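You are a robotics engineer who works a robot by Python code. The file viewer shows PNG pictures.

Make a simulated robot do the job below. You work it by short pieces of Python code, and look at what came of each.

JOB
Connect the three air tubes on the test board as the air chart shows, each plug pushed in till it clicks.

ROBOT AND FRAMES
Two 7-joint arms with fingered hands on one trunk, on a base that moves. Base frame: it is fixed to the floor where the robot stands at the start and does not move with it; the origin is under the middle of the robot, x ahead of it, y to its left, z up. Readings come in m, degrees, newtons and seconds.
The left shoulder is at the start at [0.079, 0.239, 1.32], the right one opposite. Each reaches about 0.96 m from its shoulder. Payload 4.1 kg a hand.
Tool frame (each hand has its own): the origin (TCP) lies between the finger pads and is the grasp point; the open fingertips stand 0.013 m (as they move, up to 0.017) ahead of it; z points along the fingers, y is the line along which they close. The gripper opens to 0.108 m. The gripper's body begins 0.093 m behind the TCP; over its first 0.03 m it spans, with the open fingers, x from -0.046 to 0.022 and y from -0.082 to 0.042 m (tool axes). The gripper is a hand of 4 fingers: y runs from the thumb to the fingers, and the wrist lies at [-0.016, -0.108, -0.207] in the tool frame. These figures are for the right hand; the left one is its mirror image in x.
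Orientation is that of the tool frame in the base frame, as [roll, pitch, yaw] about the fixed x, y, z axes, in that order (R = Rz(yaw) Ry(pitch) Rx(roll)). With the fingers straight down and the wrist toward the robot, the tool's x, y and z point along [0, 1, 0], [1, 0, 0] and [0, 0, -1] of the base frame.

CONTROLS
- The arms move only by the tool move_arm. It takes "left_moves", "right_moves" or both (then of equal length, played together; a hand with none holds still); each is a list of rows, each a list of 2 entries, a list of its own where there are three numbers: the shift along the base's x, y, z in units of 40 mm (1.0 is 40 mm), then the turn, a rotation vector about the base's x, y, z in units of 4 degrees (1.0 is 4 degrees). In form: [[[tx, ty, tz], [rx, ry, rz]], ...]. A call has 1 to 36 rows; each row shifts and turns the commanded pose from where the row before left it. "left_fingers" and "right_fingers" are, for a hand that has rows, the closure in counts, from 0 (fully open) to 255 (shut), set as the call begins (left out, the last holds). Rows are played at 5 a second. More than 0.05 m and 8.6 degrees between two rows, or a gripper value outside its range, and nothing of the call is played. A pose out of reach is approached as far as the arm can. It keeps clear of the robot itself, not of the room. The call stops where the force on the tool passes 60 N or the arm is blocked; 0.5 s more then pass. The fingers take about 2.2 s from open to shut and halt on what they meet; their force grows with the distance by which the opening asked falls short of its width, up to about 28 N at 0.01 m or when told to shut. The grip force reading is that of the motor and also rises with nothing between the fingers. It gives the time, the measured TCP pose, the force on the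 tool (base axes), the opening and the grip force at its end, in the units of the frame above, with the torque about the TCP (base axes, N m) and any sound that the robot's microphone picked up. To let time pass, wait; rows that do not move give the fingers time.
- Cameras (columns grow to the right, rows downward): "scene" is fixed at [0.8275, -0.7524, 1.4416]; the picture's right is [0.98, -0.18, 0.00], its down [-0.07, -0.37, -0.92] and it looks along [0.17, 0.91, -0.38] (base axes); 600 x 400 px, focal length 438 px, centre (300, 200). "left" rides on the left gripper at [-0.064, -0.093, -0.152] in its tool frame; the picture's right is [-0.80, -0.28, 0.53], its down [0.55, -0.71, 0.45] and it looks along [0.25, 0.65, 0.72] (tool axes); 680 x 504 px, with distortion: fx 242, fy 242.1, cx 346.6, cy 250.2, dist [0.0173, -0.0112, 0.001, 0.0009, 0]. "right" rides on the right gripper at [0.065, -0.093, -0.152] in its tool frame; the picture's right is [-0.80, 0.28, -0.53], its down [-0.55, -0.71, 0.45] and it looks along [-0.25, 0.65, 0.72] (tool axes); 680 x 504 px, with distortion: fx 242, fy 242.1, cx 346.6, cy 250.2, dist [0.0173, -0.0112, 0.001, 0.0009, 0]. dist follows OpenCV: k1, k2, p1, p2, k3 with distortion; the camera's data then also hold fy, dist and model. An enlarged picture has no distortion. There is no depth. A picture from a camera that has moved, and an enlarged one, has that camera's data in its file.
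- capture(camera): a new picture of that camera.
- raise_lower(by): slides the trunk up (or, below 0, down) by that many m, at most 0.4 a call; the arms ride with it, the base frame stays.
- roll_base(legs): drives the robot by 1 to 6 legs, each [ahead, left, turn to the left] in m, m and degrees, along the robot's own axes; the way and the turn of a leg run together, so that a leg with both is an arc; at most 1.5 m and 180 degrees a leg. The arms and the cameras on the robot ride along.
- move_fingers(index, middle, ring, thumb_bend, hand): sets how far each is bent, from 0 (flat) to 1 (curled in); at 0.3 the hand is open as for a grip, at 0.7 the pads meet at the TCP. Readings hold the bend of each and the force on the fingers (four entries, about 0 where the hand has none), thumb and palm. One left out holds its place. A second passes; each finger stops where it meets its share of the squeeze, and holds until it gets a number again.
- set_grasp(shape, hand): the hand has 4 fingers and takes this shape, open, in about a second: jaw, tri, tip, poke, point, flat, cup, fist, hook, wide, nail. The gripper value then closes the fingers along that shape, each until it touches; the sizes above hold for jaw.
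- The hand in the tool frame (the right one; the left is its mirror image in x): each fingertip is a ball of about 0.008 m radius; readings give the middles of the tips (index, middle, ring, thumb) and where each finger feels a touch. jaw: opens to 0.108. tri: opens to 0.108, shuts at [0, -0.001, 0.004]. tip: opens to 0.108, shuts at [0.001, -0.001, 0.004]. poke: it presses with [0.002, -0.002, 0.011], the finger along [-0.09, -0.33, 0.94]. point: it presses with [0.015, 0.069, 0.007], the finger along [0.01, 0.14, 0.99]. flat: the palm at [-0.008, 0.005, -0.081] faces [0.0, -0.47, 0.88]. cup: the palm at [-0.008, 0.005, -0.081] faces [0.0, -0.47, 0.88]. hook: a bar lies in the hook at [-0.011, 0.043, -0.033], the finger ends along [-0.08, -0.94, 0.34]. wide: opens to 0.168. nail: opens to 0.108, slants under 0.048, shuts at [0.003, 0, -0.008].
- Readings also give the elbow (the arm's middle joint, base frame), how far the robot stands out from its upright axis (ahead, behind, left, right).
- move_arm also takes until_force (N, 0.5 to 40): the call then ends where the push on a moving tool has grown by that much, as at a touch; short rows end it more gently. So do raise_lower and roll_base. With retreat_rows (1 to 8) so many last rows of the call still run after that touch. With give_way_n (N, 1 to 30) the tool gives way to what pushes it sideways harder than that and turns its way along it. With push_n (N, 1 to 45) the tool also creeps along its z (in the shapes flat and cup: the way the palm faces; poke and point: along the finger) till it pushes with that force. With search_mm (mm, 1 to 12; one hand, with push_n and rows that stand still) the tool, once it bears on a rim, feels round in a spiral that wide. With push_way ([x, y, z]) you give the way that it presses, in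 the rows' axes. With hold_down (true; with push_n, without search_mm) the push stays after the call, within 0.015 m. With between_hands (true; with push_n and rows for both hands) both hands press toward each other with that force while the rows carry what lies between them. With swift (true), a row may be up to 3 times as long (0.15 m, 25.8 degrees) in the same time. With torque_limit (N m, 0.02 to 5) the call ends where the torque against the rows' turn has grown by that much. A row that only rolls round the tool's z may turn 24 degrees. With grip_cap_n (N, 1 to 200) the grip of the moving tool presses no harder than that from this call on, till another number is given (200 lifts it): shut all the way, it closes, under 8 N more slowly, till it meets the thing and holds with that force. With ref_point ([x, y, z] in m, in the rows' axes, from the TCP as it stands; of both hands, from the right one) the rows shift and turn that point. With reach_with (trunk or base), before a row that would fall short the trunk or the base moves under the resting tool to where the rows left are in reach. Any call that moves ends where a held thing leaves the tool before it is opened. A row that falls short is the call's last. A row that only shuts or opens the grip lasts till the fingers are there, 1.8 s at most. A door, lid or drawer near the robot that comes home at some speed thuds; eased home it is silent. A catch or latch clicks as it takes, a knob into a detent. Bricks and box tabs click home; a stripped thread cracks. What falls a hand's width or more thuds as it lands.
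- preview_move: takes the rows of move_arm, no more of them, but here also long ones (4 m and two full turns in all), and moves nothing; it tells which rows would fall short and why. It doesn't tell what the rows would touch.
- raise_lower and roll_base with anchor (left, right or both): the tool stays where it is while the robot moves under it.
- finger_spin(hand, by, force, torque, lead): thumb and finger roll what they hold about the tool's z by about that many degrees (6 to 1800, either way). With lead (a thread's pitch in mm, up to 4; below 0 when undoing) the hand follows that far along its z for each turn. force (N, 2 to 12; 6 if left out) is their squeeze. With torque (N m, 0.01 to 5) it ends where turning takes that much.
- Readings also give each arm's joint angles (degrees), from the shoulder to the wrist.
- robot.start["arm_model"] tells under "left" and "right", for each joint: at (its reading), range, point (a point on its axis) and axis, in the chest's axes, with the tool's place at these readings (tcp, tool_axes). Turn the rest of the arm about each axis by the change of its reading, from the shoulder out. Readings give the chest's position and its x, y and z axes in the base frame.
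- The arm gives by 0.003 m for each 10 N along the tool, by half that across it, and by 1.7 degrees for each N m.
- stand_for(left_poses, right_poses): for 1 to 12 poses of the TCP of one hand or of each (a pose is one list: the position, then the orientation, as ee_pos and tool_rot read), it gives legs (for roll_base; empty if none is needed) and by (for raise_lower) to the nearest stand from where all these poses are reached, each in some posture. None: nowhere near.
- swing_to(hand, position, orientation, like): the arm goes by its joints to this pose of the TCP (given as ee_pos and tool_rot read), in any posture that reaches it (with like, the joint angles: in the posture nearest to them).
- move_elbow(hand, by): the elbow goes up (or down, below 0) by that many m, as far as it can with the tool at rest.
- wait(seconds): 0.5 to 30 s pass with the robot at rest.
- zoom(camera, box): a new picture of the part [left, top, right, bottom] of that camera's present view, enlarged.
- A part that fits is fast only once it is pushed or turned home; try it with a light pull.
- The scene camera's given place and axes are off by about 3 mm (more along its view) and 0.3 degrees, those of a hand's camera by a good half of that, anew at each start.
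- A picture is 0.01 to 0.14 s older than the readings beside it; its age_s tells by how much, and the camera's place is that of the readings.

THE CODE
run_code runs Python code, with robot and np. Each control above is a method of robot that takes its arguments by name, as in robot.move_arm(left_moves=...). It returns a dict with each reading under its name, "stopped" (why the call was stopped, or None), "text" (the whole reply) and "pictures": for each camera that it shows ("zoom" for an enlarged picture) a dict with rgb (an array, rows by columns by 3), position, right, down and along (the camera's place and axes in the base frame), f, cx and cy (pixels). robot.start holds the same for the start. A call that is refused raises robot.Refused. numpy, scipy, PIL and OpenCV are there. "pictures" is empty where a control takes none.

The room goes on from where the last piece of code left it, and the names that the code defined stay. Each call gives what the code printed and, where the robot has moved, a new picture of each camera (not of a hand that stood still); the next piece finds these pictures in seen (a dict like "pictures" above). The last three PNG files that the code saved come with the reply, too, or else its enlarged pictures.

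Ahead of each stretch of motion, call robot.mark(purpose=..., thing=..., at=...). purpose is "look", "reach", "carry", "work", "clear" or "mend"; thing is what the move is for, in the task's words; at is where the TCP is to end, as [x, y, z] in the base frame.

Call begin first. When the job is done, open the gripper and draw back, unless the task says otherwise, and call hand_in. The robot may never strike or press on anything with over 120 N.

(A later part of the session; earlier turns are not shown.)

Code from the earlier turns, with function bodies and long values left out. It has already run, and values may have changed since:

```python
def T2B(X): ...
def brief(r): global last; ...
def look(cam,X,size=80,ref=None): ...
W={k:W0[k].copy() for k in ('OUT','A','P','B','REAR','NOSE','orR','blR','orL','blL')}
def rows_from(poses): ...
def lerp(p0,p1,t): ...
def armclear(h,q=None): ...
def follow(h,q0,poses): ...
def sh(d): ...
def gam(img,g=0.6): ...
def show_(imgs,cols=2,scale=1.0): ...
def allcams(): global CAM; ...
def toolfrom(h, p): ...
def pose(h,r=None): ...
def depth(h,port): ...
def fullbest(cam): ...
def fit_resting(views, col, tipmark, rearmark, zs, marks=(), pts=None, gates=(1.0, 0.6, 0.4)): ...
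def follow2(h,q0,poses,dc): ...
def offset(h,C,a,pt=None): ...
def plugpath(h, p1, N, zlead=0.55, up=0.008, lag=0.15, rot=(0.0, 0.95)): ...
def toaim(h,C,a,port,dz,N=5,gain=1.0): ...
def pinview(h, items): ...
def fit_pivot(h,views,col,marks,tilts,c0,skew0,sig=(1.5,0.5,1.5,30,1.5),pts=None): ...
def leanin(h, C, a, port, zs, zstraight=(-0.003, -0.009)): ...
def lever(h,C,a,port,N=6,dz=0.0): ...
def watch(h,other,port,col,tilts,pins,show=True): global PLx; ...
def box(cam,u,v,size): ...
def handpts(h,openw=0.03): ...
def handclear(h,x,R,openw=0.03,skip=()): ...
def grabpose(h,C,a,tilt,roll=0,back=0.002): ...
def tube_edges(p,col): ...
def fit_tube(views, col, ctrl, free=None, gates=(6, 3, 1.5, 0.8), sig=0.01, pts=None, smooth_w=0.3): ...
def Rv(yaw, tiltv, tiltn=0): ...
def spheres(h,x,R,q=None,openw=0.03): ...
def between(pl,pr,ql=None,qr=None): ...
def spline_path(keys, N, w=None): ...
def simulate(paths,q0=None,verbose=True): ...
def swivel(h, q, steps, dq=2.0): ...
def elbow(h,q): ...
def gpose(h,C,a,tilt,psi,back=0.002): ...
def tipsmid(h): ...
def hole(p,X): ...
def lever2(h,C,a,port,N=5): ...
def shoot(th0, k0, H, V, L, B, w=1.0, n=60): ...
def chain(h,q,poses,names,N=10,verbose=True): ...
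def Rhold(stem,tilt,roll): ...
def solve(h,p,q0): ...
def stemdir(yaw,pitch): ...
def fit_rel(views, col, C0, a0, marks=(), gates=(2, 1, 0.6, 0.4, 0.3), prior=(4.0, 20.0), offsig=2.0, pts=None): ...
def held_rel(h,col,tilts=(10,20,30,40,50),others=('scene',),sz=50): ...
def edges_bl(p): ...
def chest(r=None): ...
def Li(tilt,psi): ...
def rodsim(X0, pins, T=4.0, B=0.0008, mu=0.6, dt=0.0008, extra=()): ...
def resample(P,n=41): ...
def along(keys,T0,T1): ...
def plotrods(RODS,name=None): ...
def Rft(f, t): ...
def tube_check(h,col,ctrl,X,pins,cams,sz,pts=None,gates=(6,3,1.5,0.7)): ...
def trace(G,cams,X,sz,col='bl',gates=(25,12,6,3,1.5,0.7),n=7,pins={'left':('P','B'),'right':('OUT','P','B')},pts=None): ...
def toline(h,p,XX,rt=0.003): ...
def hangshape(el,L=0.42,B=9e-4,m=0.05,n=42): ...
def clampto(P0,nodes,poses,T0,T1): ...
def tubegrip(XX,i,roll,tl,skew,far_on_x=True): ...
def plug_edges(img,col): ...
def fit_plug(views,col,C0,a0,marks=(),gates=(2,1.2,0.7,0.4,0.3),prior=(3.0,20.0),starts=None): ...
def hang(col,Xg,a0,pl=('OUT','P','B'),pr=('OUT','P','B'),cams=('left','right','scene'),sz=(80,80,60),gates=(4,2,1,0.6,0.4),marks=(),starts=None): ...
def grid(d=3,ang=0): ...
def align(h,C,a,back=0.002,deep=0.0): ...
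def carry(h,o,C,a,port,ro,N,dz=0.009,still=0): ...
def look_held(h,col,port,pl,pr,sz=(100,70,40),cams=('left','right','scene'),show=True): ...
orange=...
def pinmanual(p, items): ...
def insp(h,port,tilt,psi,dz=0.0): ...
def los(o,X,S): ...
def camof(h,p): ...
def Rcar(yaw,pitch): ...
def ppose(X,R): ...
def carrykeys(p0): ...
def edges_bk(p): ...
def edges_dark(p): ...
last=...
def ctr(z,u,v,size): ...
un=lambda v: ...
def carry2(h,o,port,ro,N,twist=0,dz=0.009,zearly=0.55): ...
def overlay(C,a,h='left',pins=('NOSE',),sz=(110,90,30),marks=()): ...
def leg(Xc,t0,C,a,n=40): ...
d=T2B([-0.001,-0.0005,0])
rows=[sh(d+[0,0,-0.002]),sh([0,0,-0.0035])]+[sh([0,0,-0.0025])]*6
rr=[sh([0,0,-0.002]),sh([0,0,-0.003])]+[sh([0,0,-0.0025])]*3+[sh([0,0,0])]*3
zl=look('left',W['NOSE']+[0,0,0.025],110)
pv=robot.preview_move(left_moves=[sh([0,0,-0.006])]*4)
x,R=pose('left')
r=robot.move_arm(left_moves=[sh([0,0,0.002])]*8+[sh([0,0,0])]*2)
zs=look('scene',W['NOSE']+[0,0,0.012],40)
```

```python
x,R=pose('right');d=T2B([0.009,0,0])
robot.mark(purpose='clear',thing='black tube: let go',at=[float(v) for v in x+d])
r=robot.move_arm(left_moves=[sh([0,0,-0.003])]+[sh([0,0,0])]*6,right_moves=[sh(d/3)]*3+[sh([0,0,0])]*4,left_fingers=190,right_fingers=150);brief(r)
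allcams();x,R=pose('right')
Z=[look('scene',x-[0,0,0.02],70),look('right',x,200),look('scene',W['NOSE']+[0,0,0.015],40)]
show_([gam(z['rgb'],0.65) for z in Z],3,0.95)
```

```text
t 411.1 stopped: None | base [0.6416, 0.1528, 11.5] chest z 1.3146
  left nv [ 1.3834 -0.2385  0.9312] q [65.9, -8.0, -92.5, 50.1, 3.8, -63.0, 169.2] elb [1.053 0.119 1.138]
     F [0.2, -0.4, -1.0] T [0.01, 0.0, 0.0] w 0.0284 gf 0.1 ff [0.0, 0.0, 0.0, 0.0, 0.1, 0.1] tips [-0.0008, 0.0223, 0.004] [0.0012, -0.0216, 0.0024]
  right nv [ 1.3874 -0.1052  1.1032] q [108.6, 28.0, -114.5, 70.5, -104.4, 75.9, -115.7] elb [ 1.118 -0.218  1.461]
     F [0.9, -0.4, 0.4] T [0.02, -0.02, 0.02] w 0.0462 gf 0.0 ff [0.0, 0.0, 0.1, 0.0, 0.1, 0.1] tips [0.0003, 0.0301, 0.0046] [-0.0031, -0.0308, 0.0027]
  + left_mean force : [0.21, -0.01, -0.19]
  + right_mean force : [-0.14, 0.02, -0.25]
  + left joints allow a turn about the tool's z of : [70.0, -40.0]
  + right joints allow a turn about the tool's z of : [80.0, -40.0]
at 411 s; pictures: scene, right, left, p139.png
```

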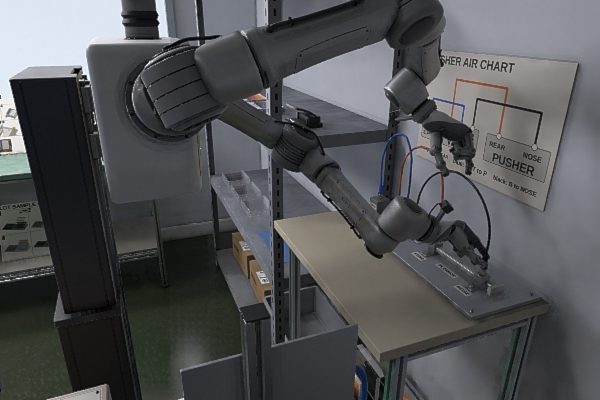

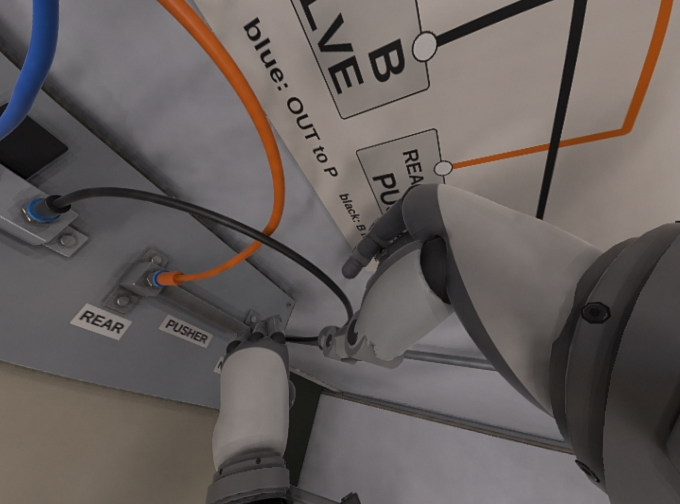

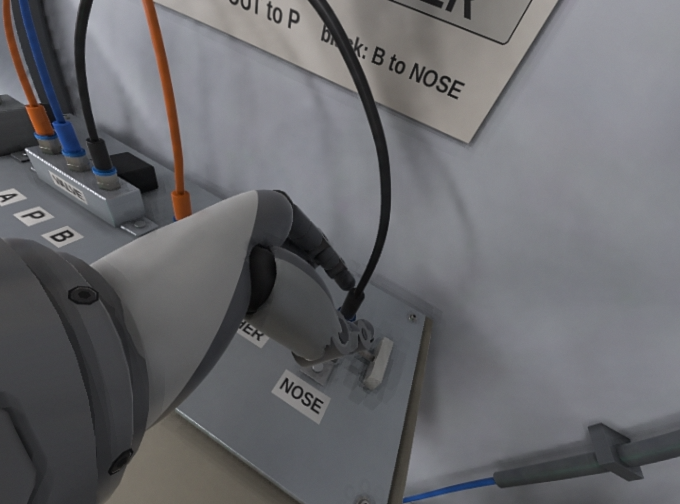

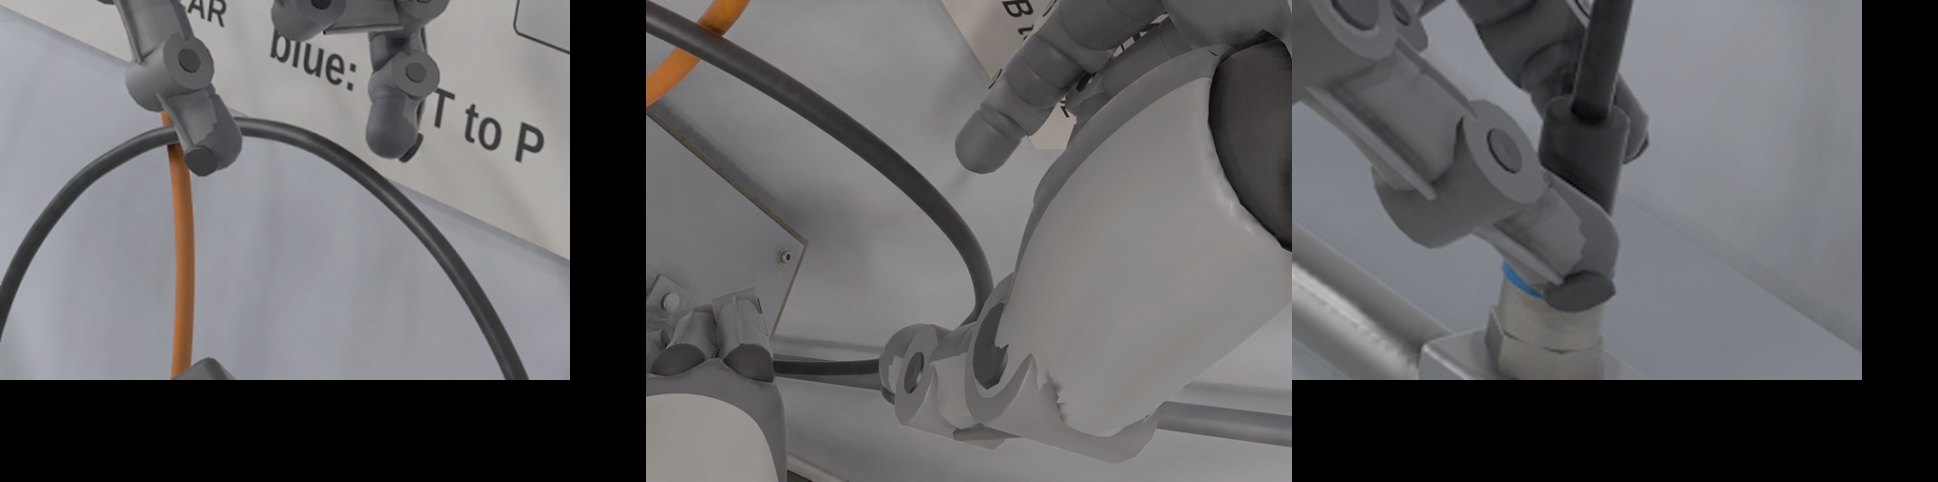

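```python
pl0=pose('left');pr0=pose('right')
ob=pl0[1][:,2].copy();ob[2]*=0.7;ob/=np.linalg.norm(ob)
LE=(T2B([1.21,0.04,0.99]),Li(38,30));RE=(T2B([1.22,-0.22,1.2]),Rv(0,-15))
N=18
PL=spline_path([pl0,(pl0[0]-ob*0.045,pl0[1]),(T2B([1.28,-0.11,0.975]),lerp(pl0,LE,0.4)[1]),LE],N,w=[0.07,0.12,0.15])
PR=spline_path([pr0,(pr0[0]+[0,0,0.05],pr0[1]),(T2B([1.33,-0.14,1.19]),lerp(pr0,RE,0.35)[1]),RE],N,w=[0.08,0.08,0.13])
qs=simulate({'left':PL,'right':PR});print(np.abs(np.array(rows_from(PL))).max(0),np.abs(np.array(rows_from(PR))).max(0))
print('orange',min(toline('left',p,orange,0.004) for p in PL),min(toline('right',p,orange,0.004) for p in PR))
bt=min(between(PL[i],PR[i],qs['left'][i],qs['right'][i])[0] for i in range(N+1))
pv=robot.preview_move(left_moves=rows_from(PL),right_moves=rows_from(PR));print(pv['text'][:60],bt)
if 'every row is in reach' in pv['text'] and bt>0.035 and min(armclear('left',q)[0] for q in qs['left'])>0.03:
    robot.mark(purpose='clear',thing='hands back from the test board',at=[float(v) for v in LE[0]])
    r=robot.move_arm(left_moves=rows_from(PL),right_moves=rows_from(PR));brief(r)
```

```text
left end q [  48.   27.  -89.  121.  -10. -114.  172.] arm (-0.063, 'rpost') hand (0.022, 'nose', 12) max dq 6.2
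right end q [ 122.   71. -113.  119. -106.   67. -110.] arm (0.129, 'wall') hand (0.063, 'wall', 6) max dq 6.6
between ((0.103, 36, 12), 0)
[[0.5321 0.4939 0.134 ]
 [0.     0.     0.5048]] [[0.4341 0.3982 0.2851]
 [0.573  0.0698 0.2458]]
orange 0.056 0.06
every row is in reach
left fingertips at the last pose, as n 0.103
at 411 s; pictures: scene
```

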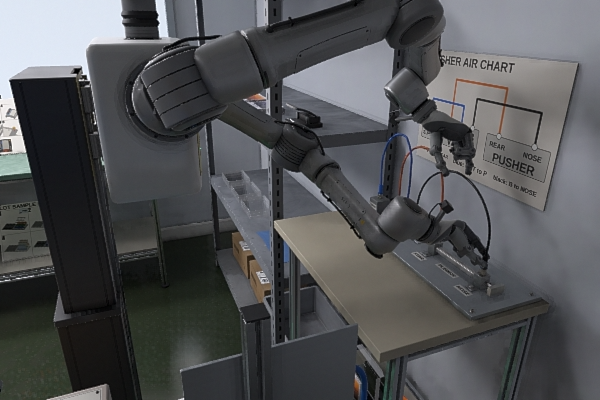

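```python
for X,tl,ps in (([1.27,-0.17,0.98],38,48),([1.25,-0.19,0.98],38,48),([1.25,-0.15,0.99],38,42),([1.24,-0.17,0.99],30,48),([1.26,-0.14,0.98],30,42),([1.22,-0.17,0.98],30,52)):
    LE=(T2B(X),Li(tl,ps))
    PL=spline_path([pl0,(pl0[0]-ob*0.045,pl0[1]),LE],N,w=[0.07,0.12])
    ql=follow('left',last['left_joint angles'],PL)
    print(X,tl,ps,np.round(ql[-1]),'elbow',np.round(elbow('left',ql[-1]),2),min(armclear('left',q) for q in ql),min(between(PL[i],PR[i],ql[i],qs['right'][i])[0] for i in range(N+1)))
```

```text
[1.27, -0.17, 0.98] 38 48 [ 61.   8. -90.  92.  -2. -90. 168.] elbow [1.08 0.22 1.12] (0.038, 'rpost') 0.062
[1.25, -0.19, 0.98] 38 48 [ 61.   4. -91.  92.  -2. -93. 169.] elbow [1.07 0.2  1.12] (0.058, 'rpost') 0.068
[1.25, -0.15, 0.99] 38 42 [  59.    7.  -89.   97.   -2. -100.  170.] elbow [1.07 0.22 1.12] (0.039, 'rpost') 0.067
[1.24, -0.17, 0.99] 30 48 [ 56.   8. -91.  96. -13. -92. 172.] elbow [1.06 0.23 1.1 ] (0.029, 'rpost') 0.084
[1.26, -0.14, 0.98] 30 42 [ 53.   8. -89.  94. -14. -94. 172.] elbow [1.05 0.24 1.08] (0.021, 'rpost') 0.081
[1.22, -0.17, 0.98] 30 52 [ 55.   9. -93.  98. -15. -90. 172.] elbow [1.06 0.24 1.09] (0.017, 'rpost') 0.095
at 411 s; pictures: none, as the robot has not moved
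```

```python
LE=(T2B([1.255,-0.20,0.98]),Li(38,47));RE=(T2B([1.26,-0.15,1.24]),Rv(-6,-25));N=14
PL=spline_path([pl0,(pl0[0]-ob*0.042,pl0[1]),LE],N,w=[0.07,0.11])
PR=spline_path([pr0,(pr0[0]+[0,0,0.05],pr0[1]),(T2B([1.345,-0.12,1.2]),lerp(pr0,RE,0.4)[1]),RE],N,w=[0.08,0.07,0.1])
qs=simulate({'left':PL,'right':PR})
bt=min(between(PL[i],PR[i],qs['left'][i],qs['right'][i])[0] for i in range(N+1))
pv=robot.preview_move(left_moves=rows_from(PL),right_moves=rows_from(PR));print(pv['text'][:60],bt)
if 'every row is in reach' in pv['text'] and bt>0.035 and min(armclear('left',q)[0] for q in qs['left'])>0.05:
    robot.mark(purpose='clear',thing='hands back from the test board',at=[float(v) for v in LE[0]])
    r=robot.move_arm(left_moves=rows_from(PL),right_moves=rows_from(PR));brief(r)
    r=robot.wait(seconds=2.0);last=r;print(r.get('heard'))
    allcams()
    Z=[look('left',W[k]+[0,0,0.012],45) for k in ('OUT','A','P','B')]+[look('left',W[k]+[0,0,0.012],70) for k in ('REAR','NOSE')]
    show_([gam(z['rgb'],0.6) for z in Z],3,0.95)
    Z=[look('right',T2B([1.386,0.02,0.93]),300),look('scene',T2B([1.386,-0.03,1.02]),230)]
    show_([gam(z['rgb'],0.65) for z in Z],2,1.3)
```

```text
left end q [ 61.   2. -91.  89.  -1. -92. 169.] arm (0.071, 'rpost') hand (0.016, 'nose', 12) max dq 3.5
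right end q [ 125.   52. -110.  104.  -99.   79. -110.] arm (0.129, 'wall') hand (0.063, 'wall', 6) max dq 5.3
between ((0.103, 36, 12), 0)
every row is in reach
left fingertips at the last pose, as n 0.103
t 415.0 stopped: None | base [0.6415, 0.1528, 11.5] chest z 1.3141
  left nv [ 1.255  -0.1997  0.9805] q [52.9, 0.1, -82.8, 86.6, -10.4, -91.4, 159.2] elb [1.035 0.19  1.081]
     F [0.4, 0.2, 1.2] T [-0.03, 0.01, -0.03] w 0.0284 gf 0.1 ff [0.0, 0.0, 0.0, 0.1, 0.1, 0.0] tips [-0.0008, 0.0223, 0.004] [0.0012, -0.0216, 0.0024]
  right nv [ 1.2593 -0.1504  1.2381] q [124.3, 52.3, -109.6, 103.9, -99.1, 80.0, -109.2] elb [ 1.026 -0.338  1.573]
     F [0.6, 0.2, 0.0] T [0.02, -0.01, -0.01] w 0.0462 gf 0.1 ff [0.1, 0.0, 0.0, 0.0, 0.0, 0.0] tips [0.0003, 0.0301, 0.0046] [-0.0031, -0.0308, 0.0027]
  + left joints allow a turn about the tool's z of : [180.0, -40.0]
  + right joints allow a turn about the tool's z of : [140.0, -50.0]
None
at 417 s; pictures: scene, right, left, p140.png, p141.png
```

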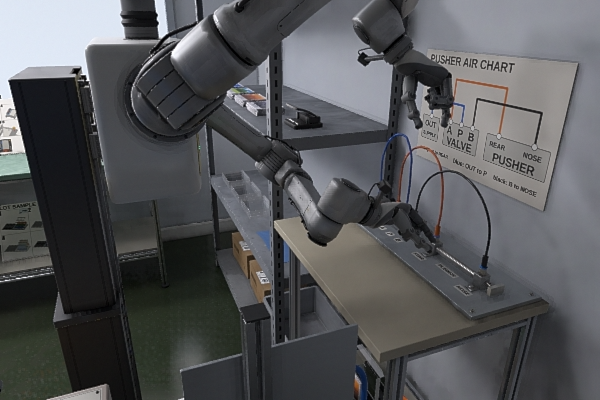

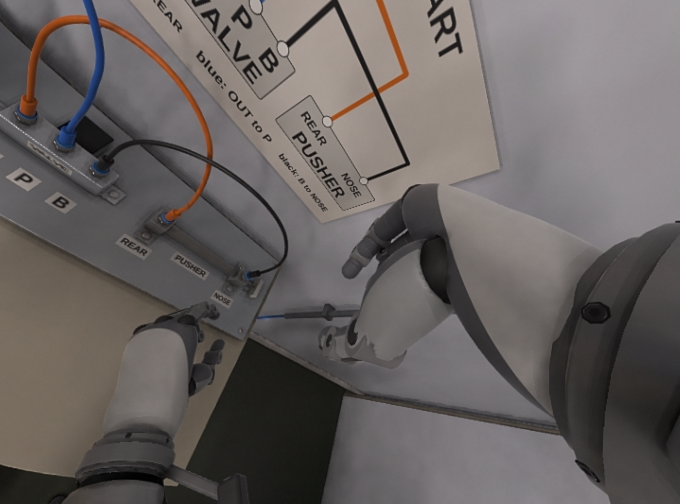

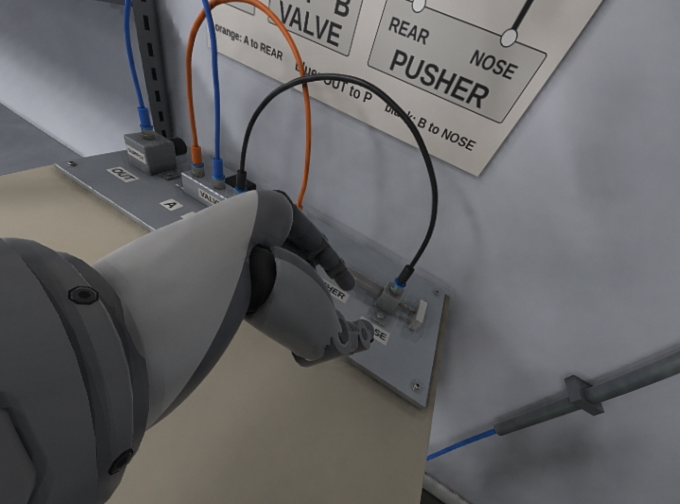

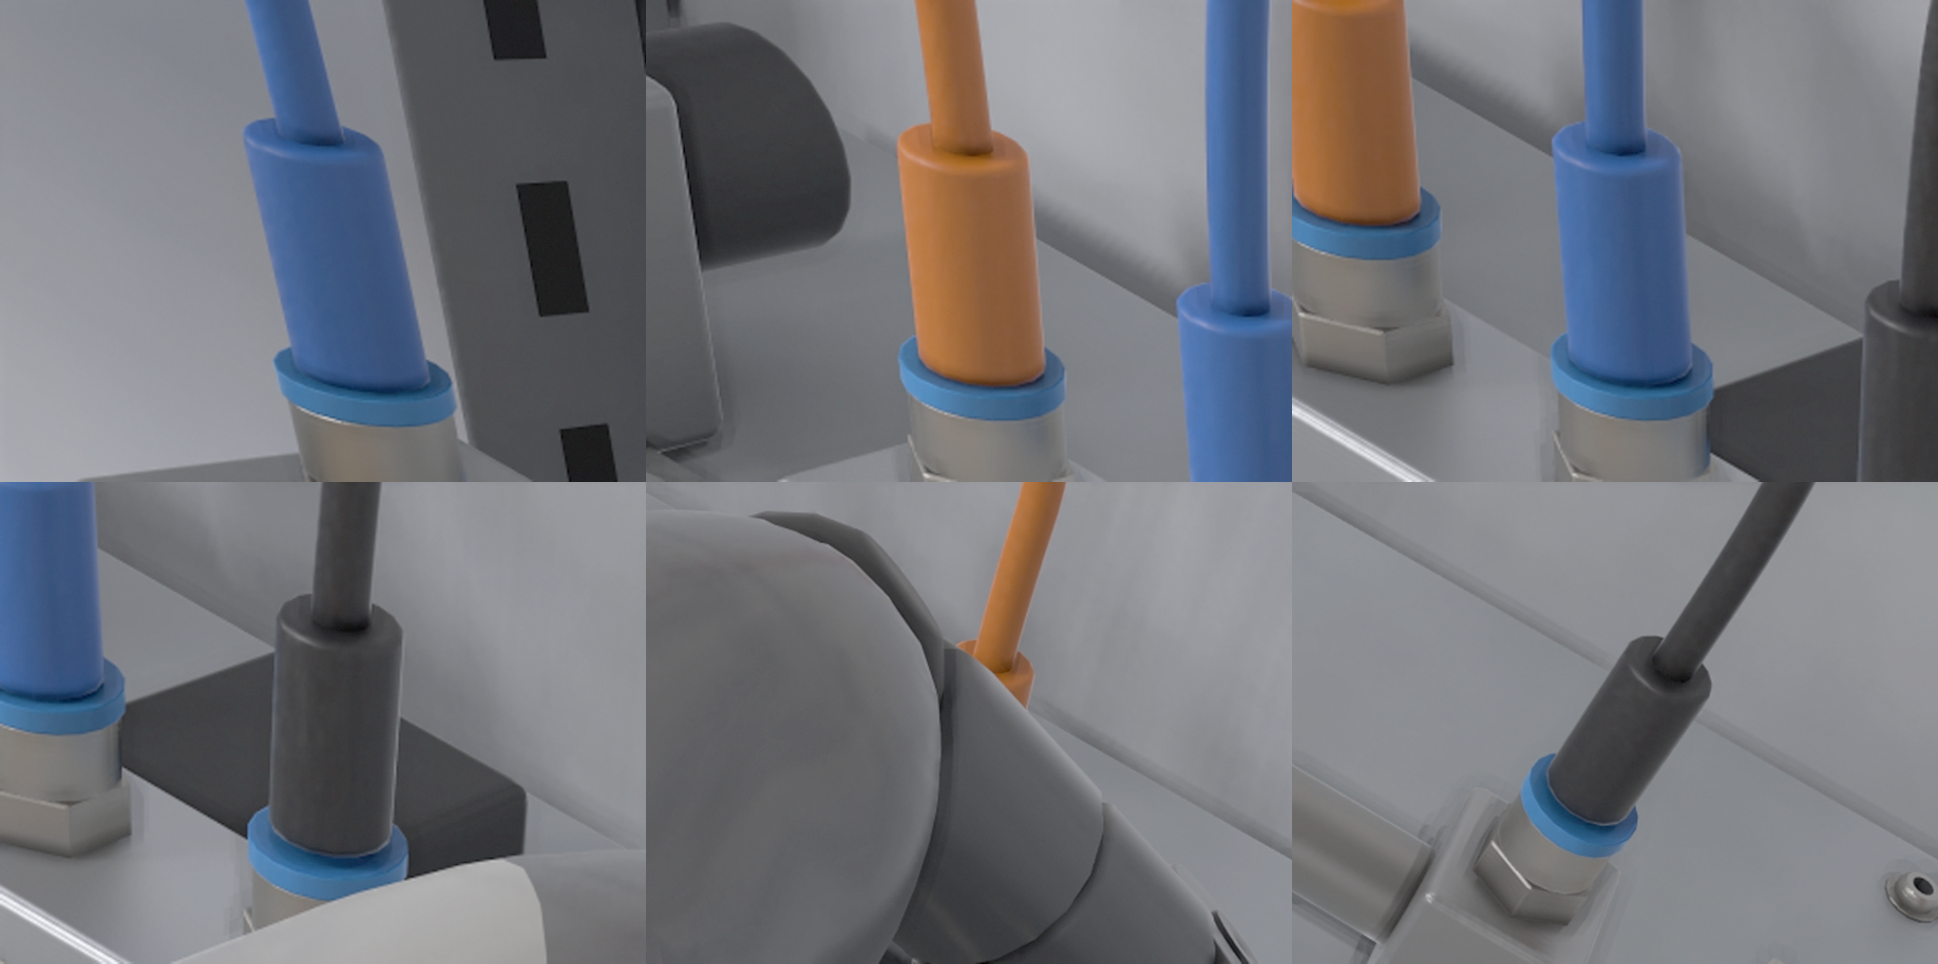

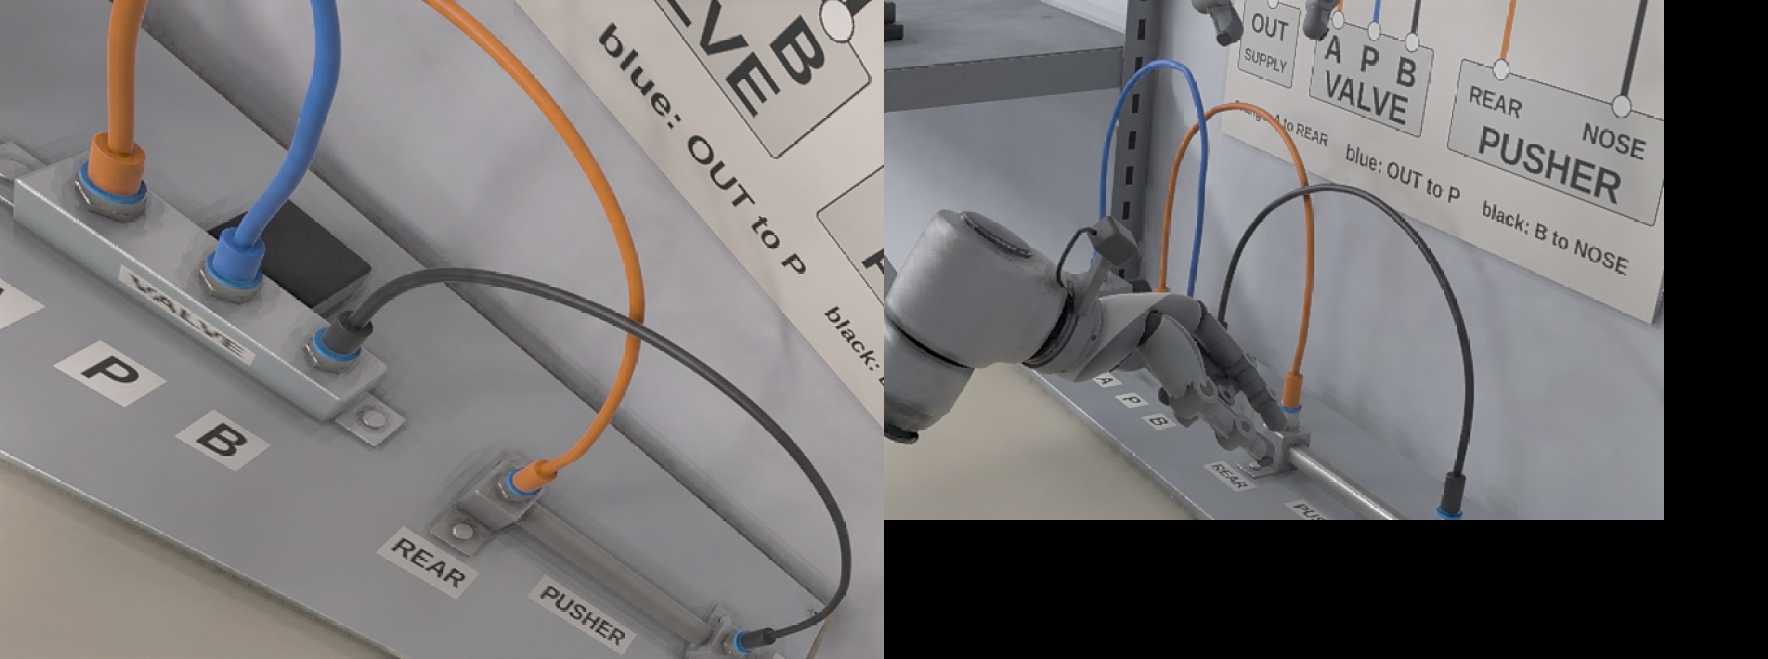

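```python
robot.mark(purpose='clear',thing='hands open, clear of the test board',at=[float(v) for v in pose('left')[0]])
r=robot.move_arm(left_moves=[sh([0,0,0])]*2,right_moves=[sh([0,0,0])]*2,left_fingers=0,right_fingers=0);brief(r)
allcams()
Z=[look('scene',W['REAR']+[0,0,0.01],36),look('right',W['REAR']+[0,0,0.01],45),look('scene',W['NOSE']+[0,0,0.01],36)]
show_([gam(z['rgb'],0.6) for z in Z],3,0.95)
```

```text
t 422.3 stopped: None | base [0.6416, 0.1528, 11.5] chest z 1.3141
  left nv [ 1.2552 -0.1996  0.9805] q [52.9, 0.1, -82.8, 86.6, -10.4, -91.3, 159.2] elb [1.035 0.19  1.081]
     F [-0.2, 0.6, -0.4] T [-0.01, 0.0, -0.02] w 0.1038 gf 0.1 ff [0.1, 0.0, 0.2, 0.0, 0.1, 0.1] tips [0.0005, 0.0599, 0.0043] [0.0074, -0.0613, 0.0016]
  right nv [ 1.2592 -0.1499  1.2381] q [124.3, 52.2, -109.6, 103.9, -99.1, 80.0, -109.2] elb [ 1.026 -0.338  1.573]
     F [0.7, 0.5, -0.7] T [0.01, 0.02, -0.02] w 0.1077 gf 0.1 ff [0.0, 0.1, 0.0, 0.1, 0.0, 0.1] tips [-0.0002, 0.0614, 0.003] [-0.0073, -0.0615, 0.0018]
  + left_mean force : [-0.1, -0.04, 0.02]
  + right_mean force : [-0.13, -0.04, -0.04]
  + left joints allow a turn about the tool's z of : [180.0, -40.0]
  + right joints allow a turn about the tool's z of : [140.0, -50.0]
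at 422 s; pictures: scene, right, left, p142.png
```

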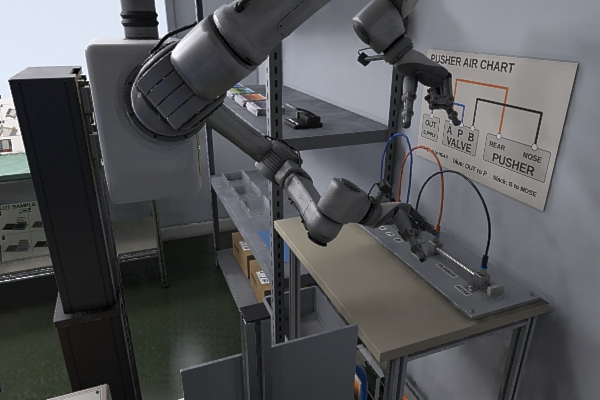

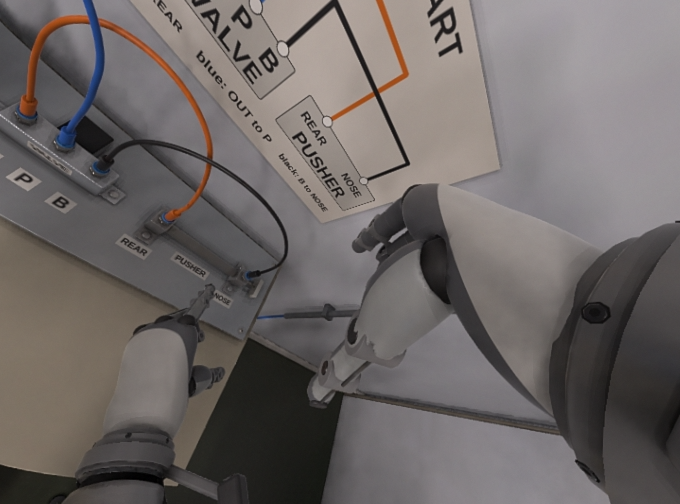

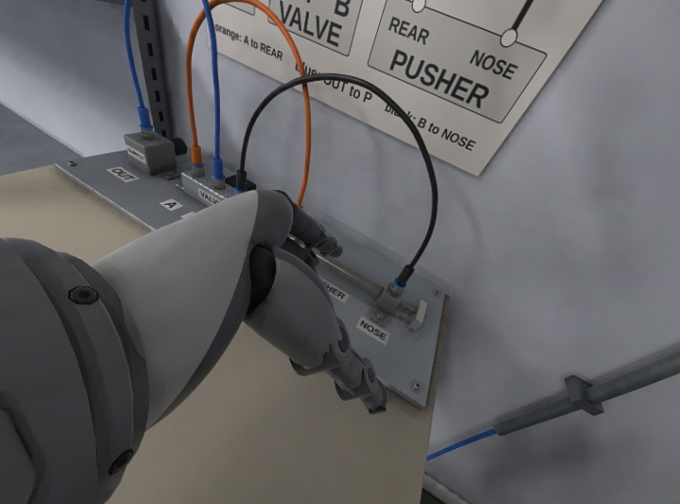

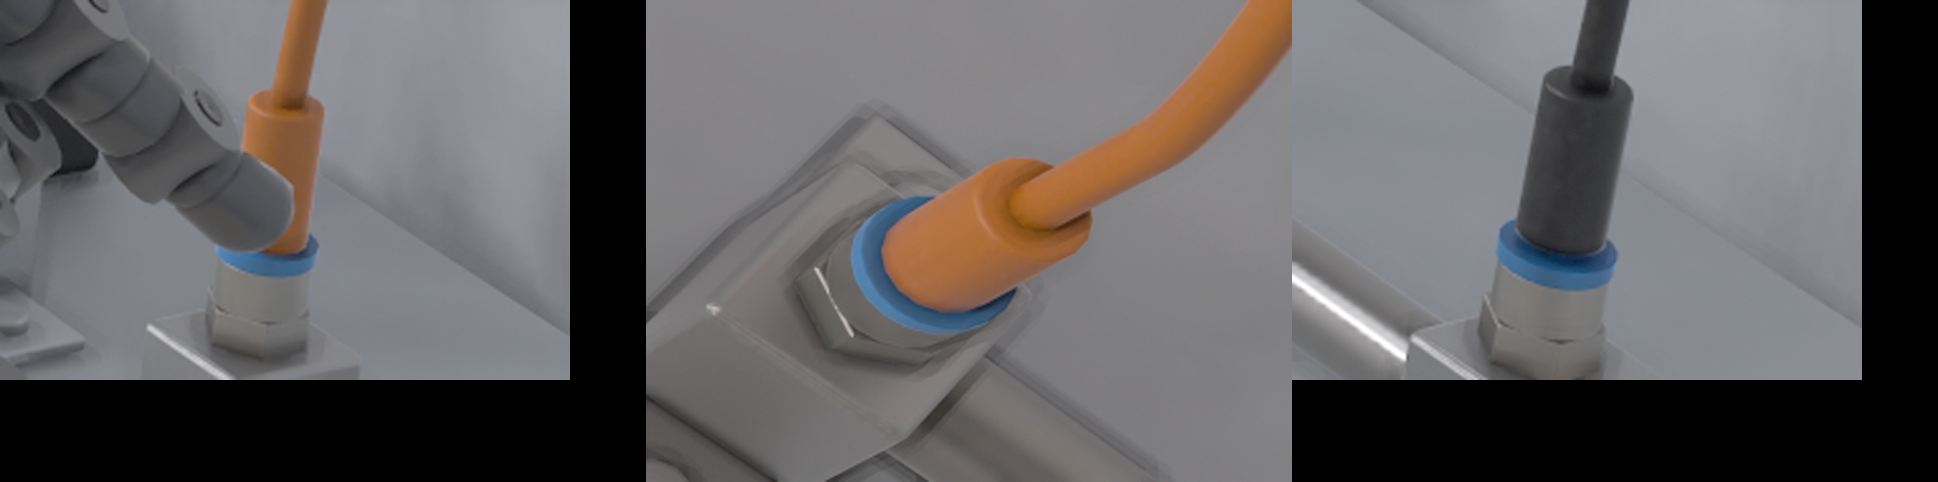

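Request:
hand_in()

```text
Handed in.
```

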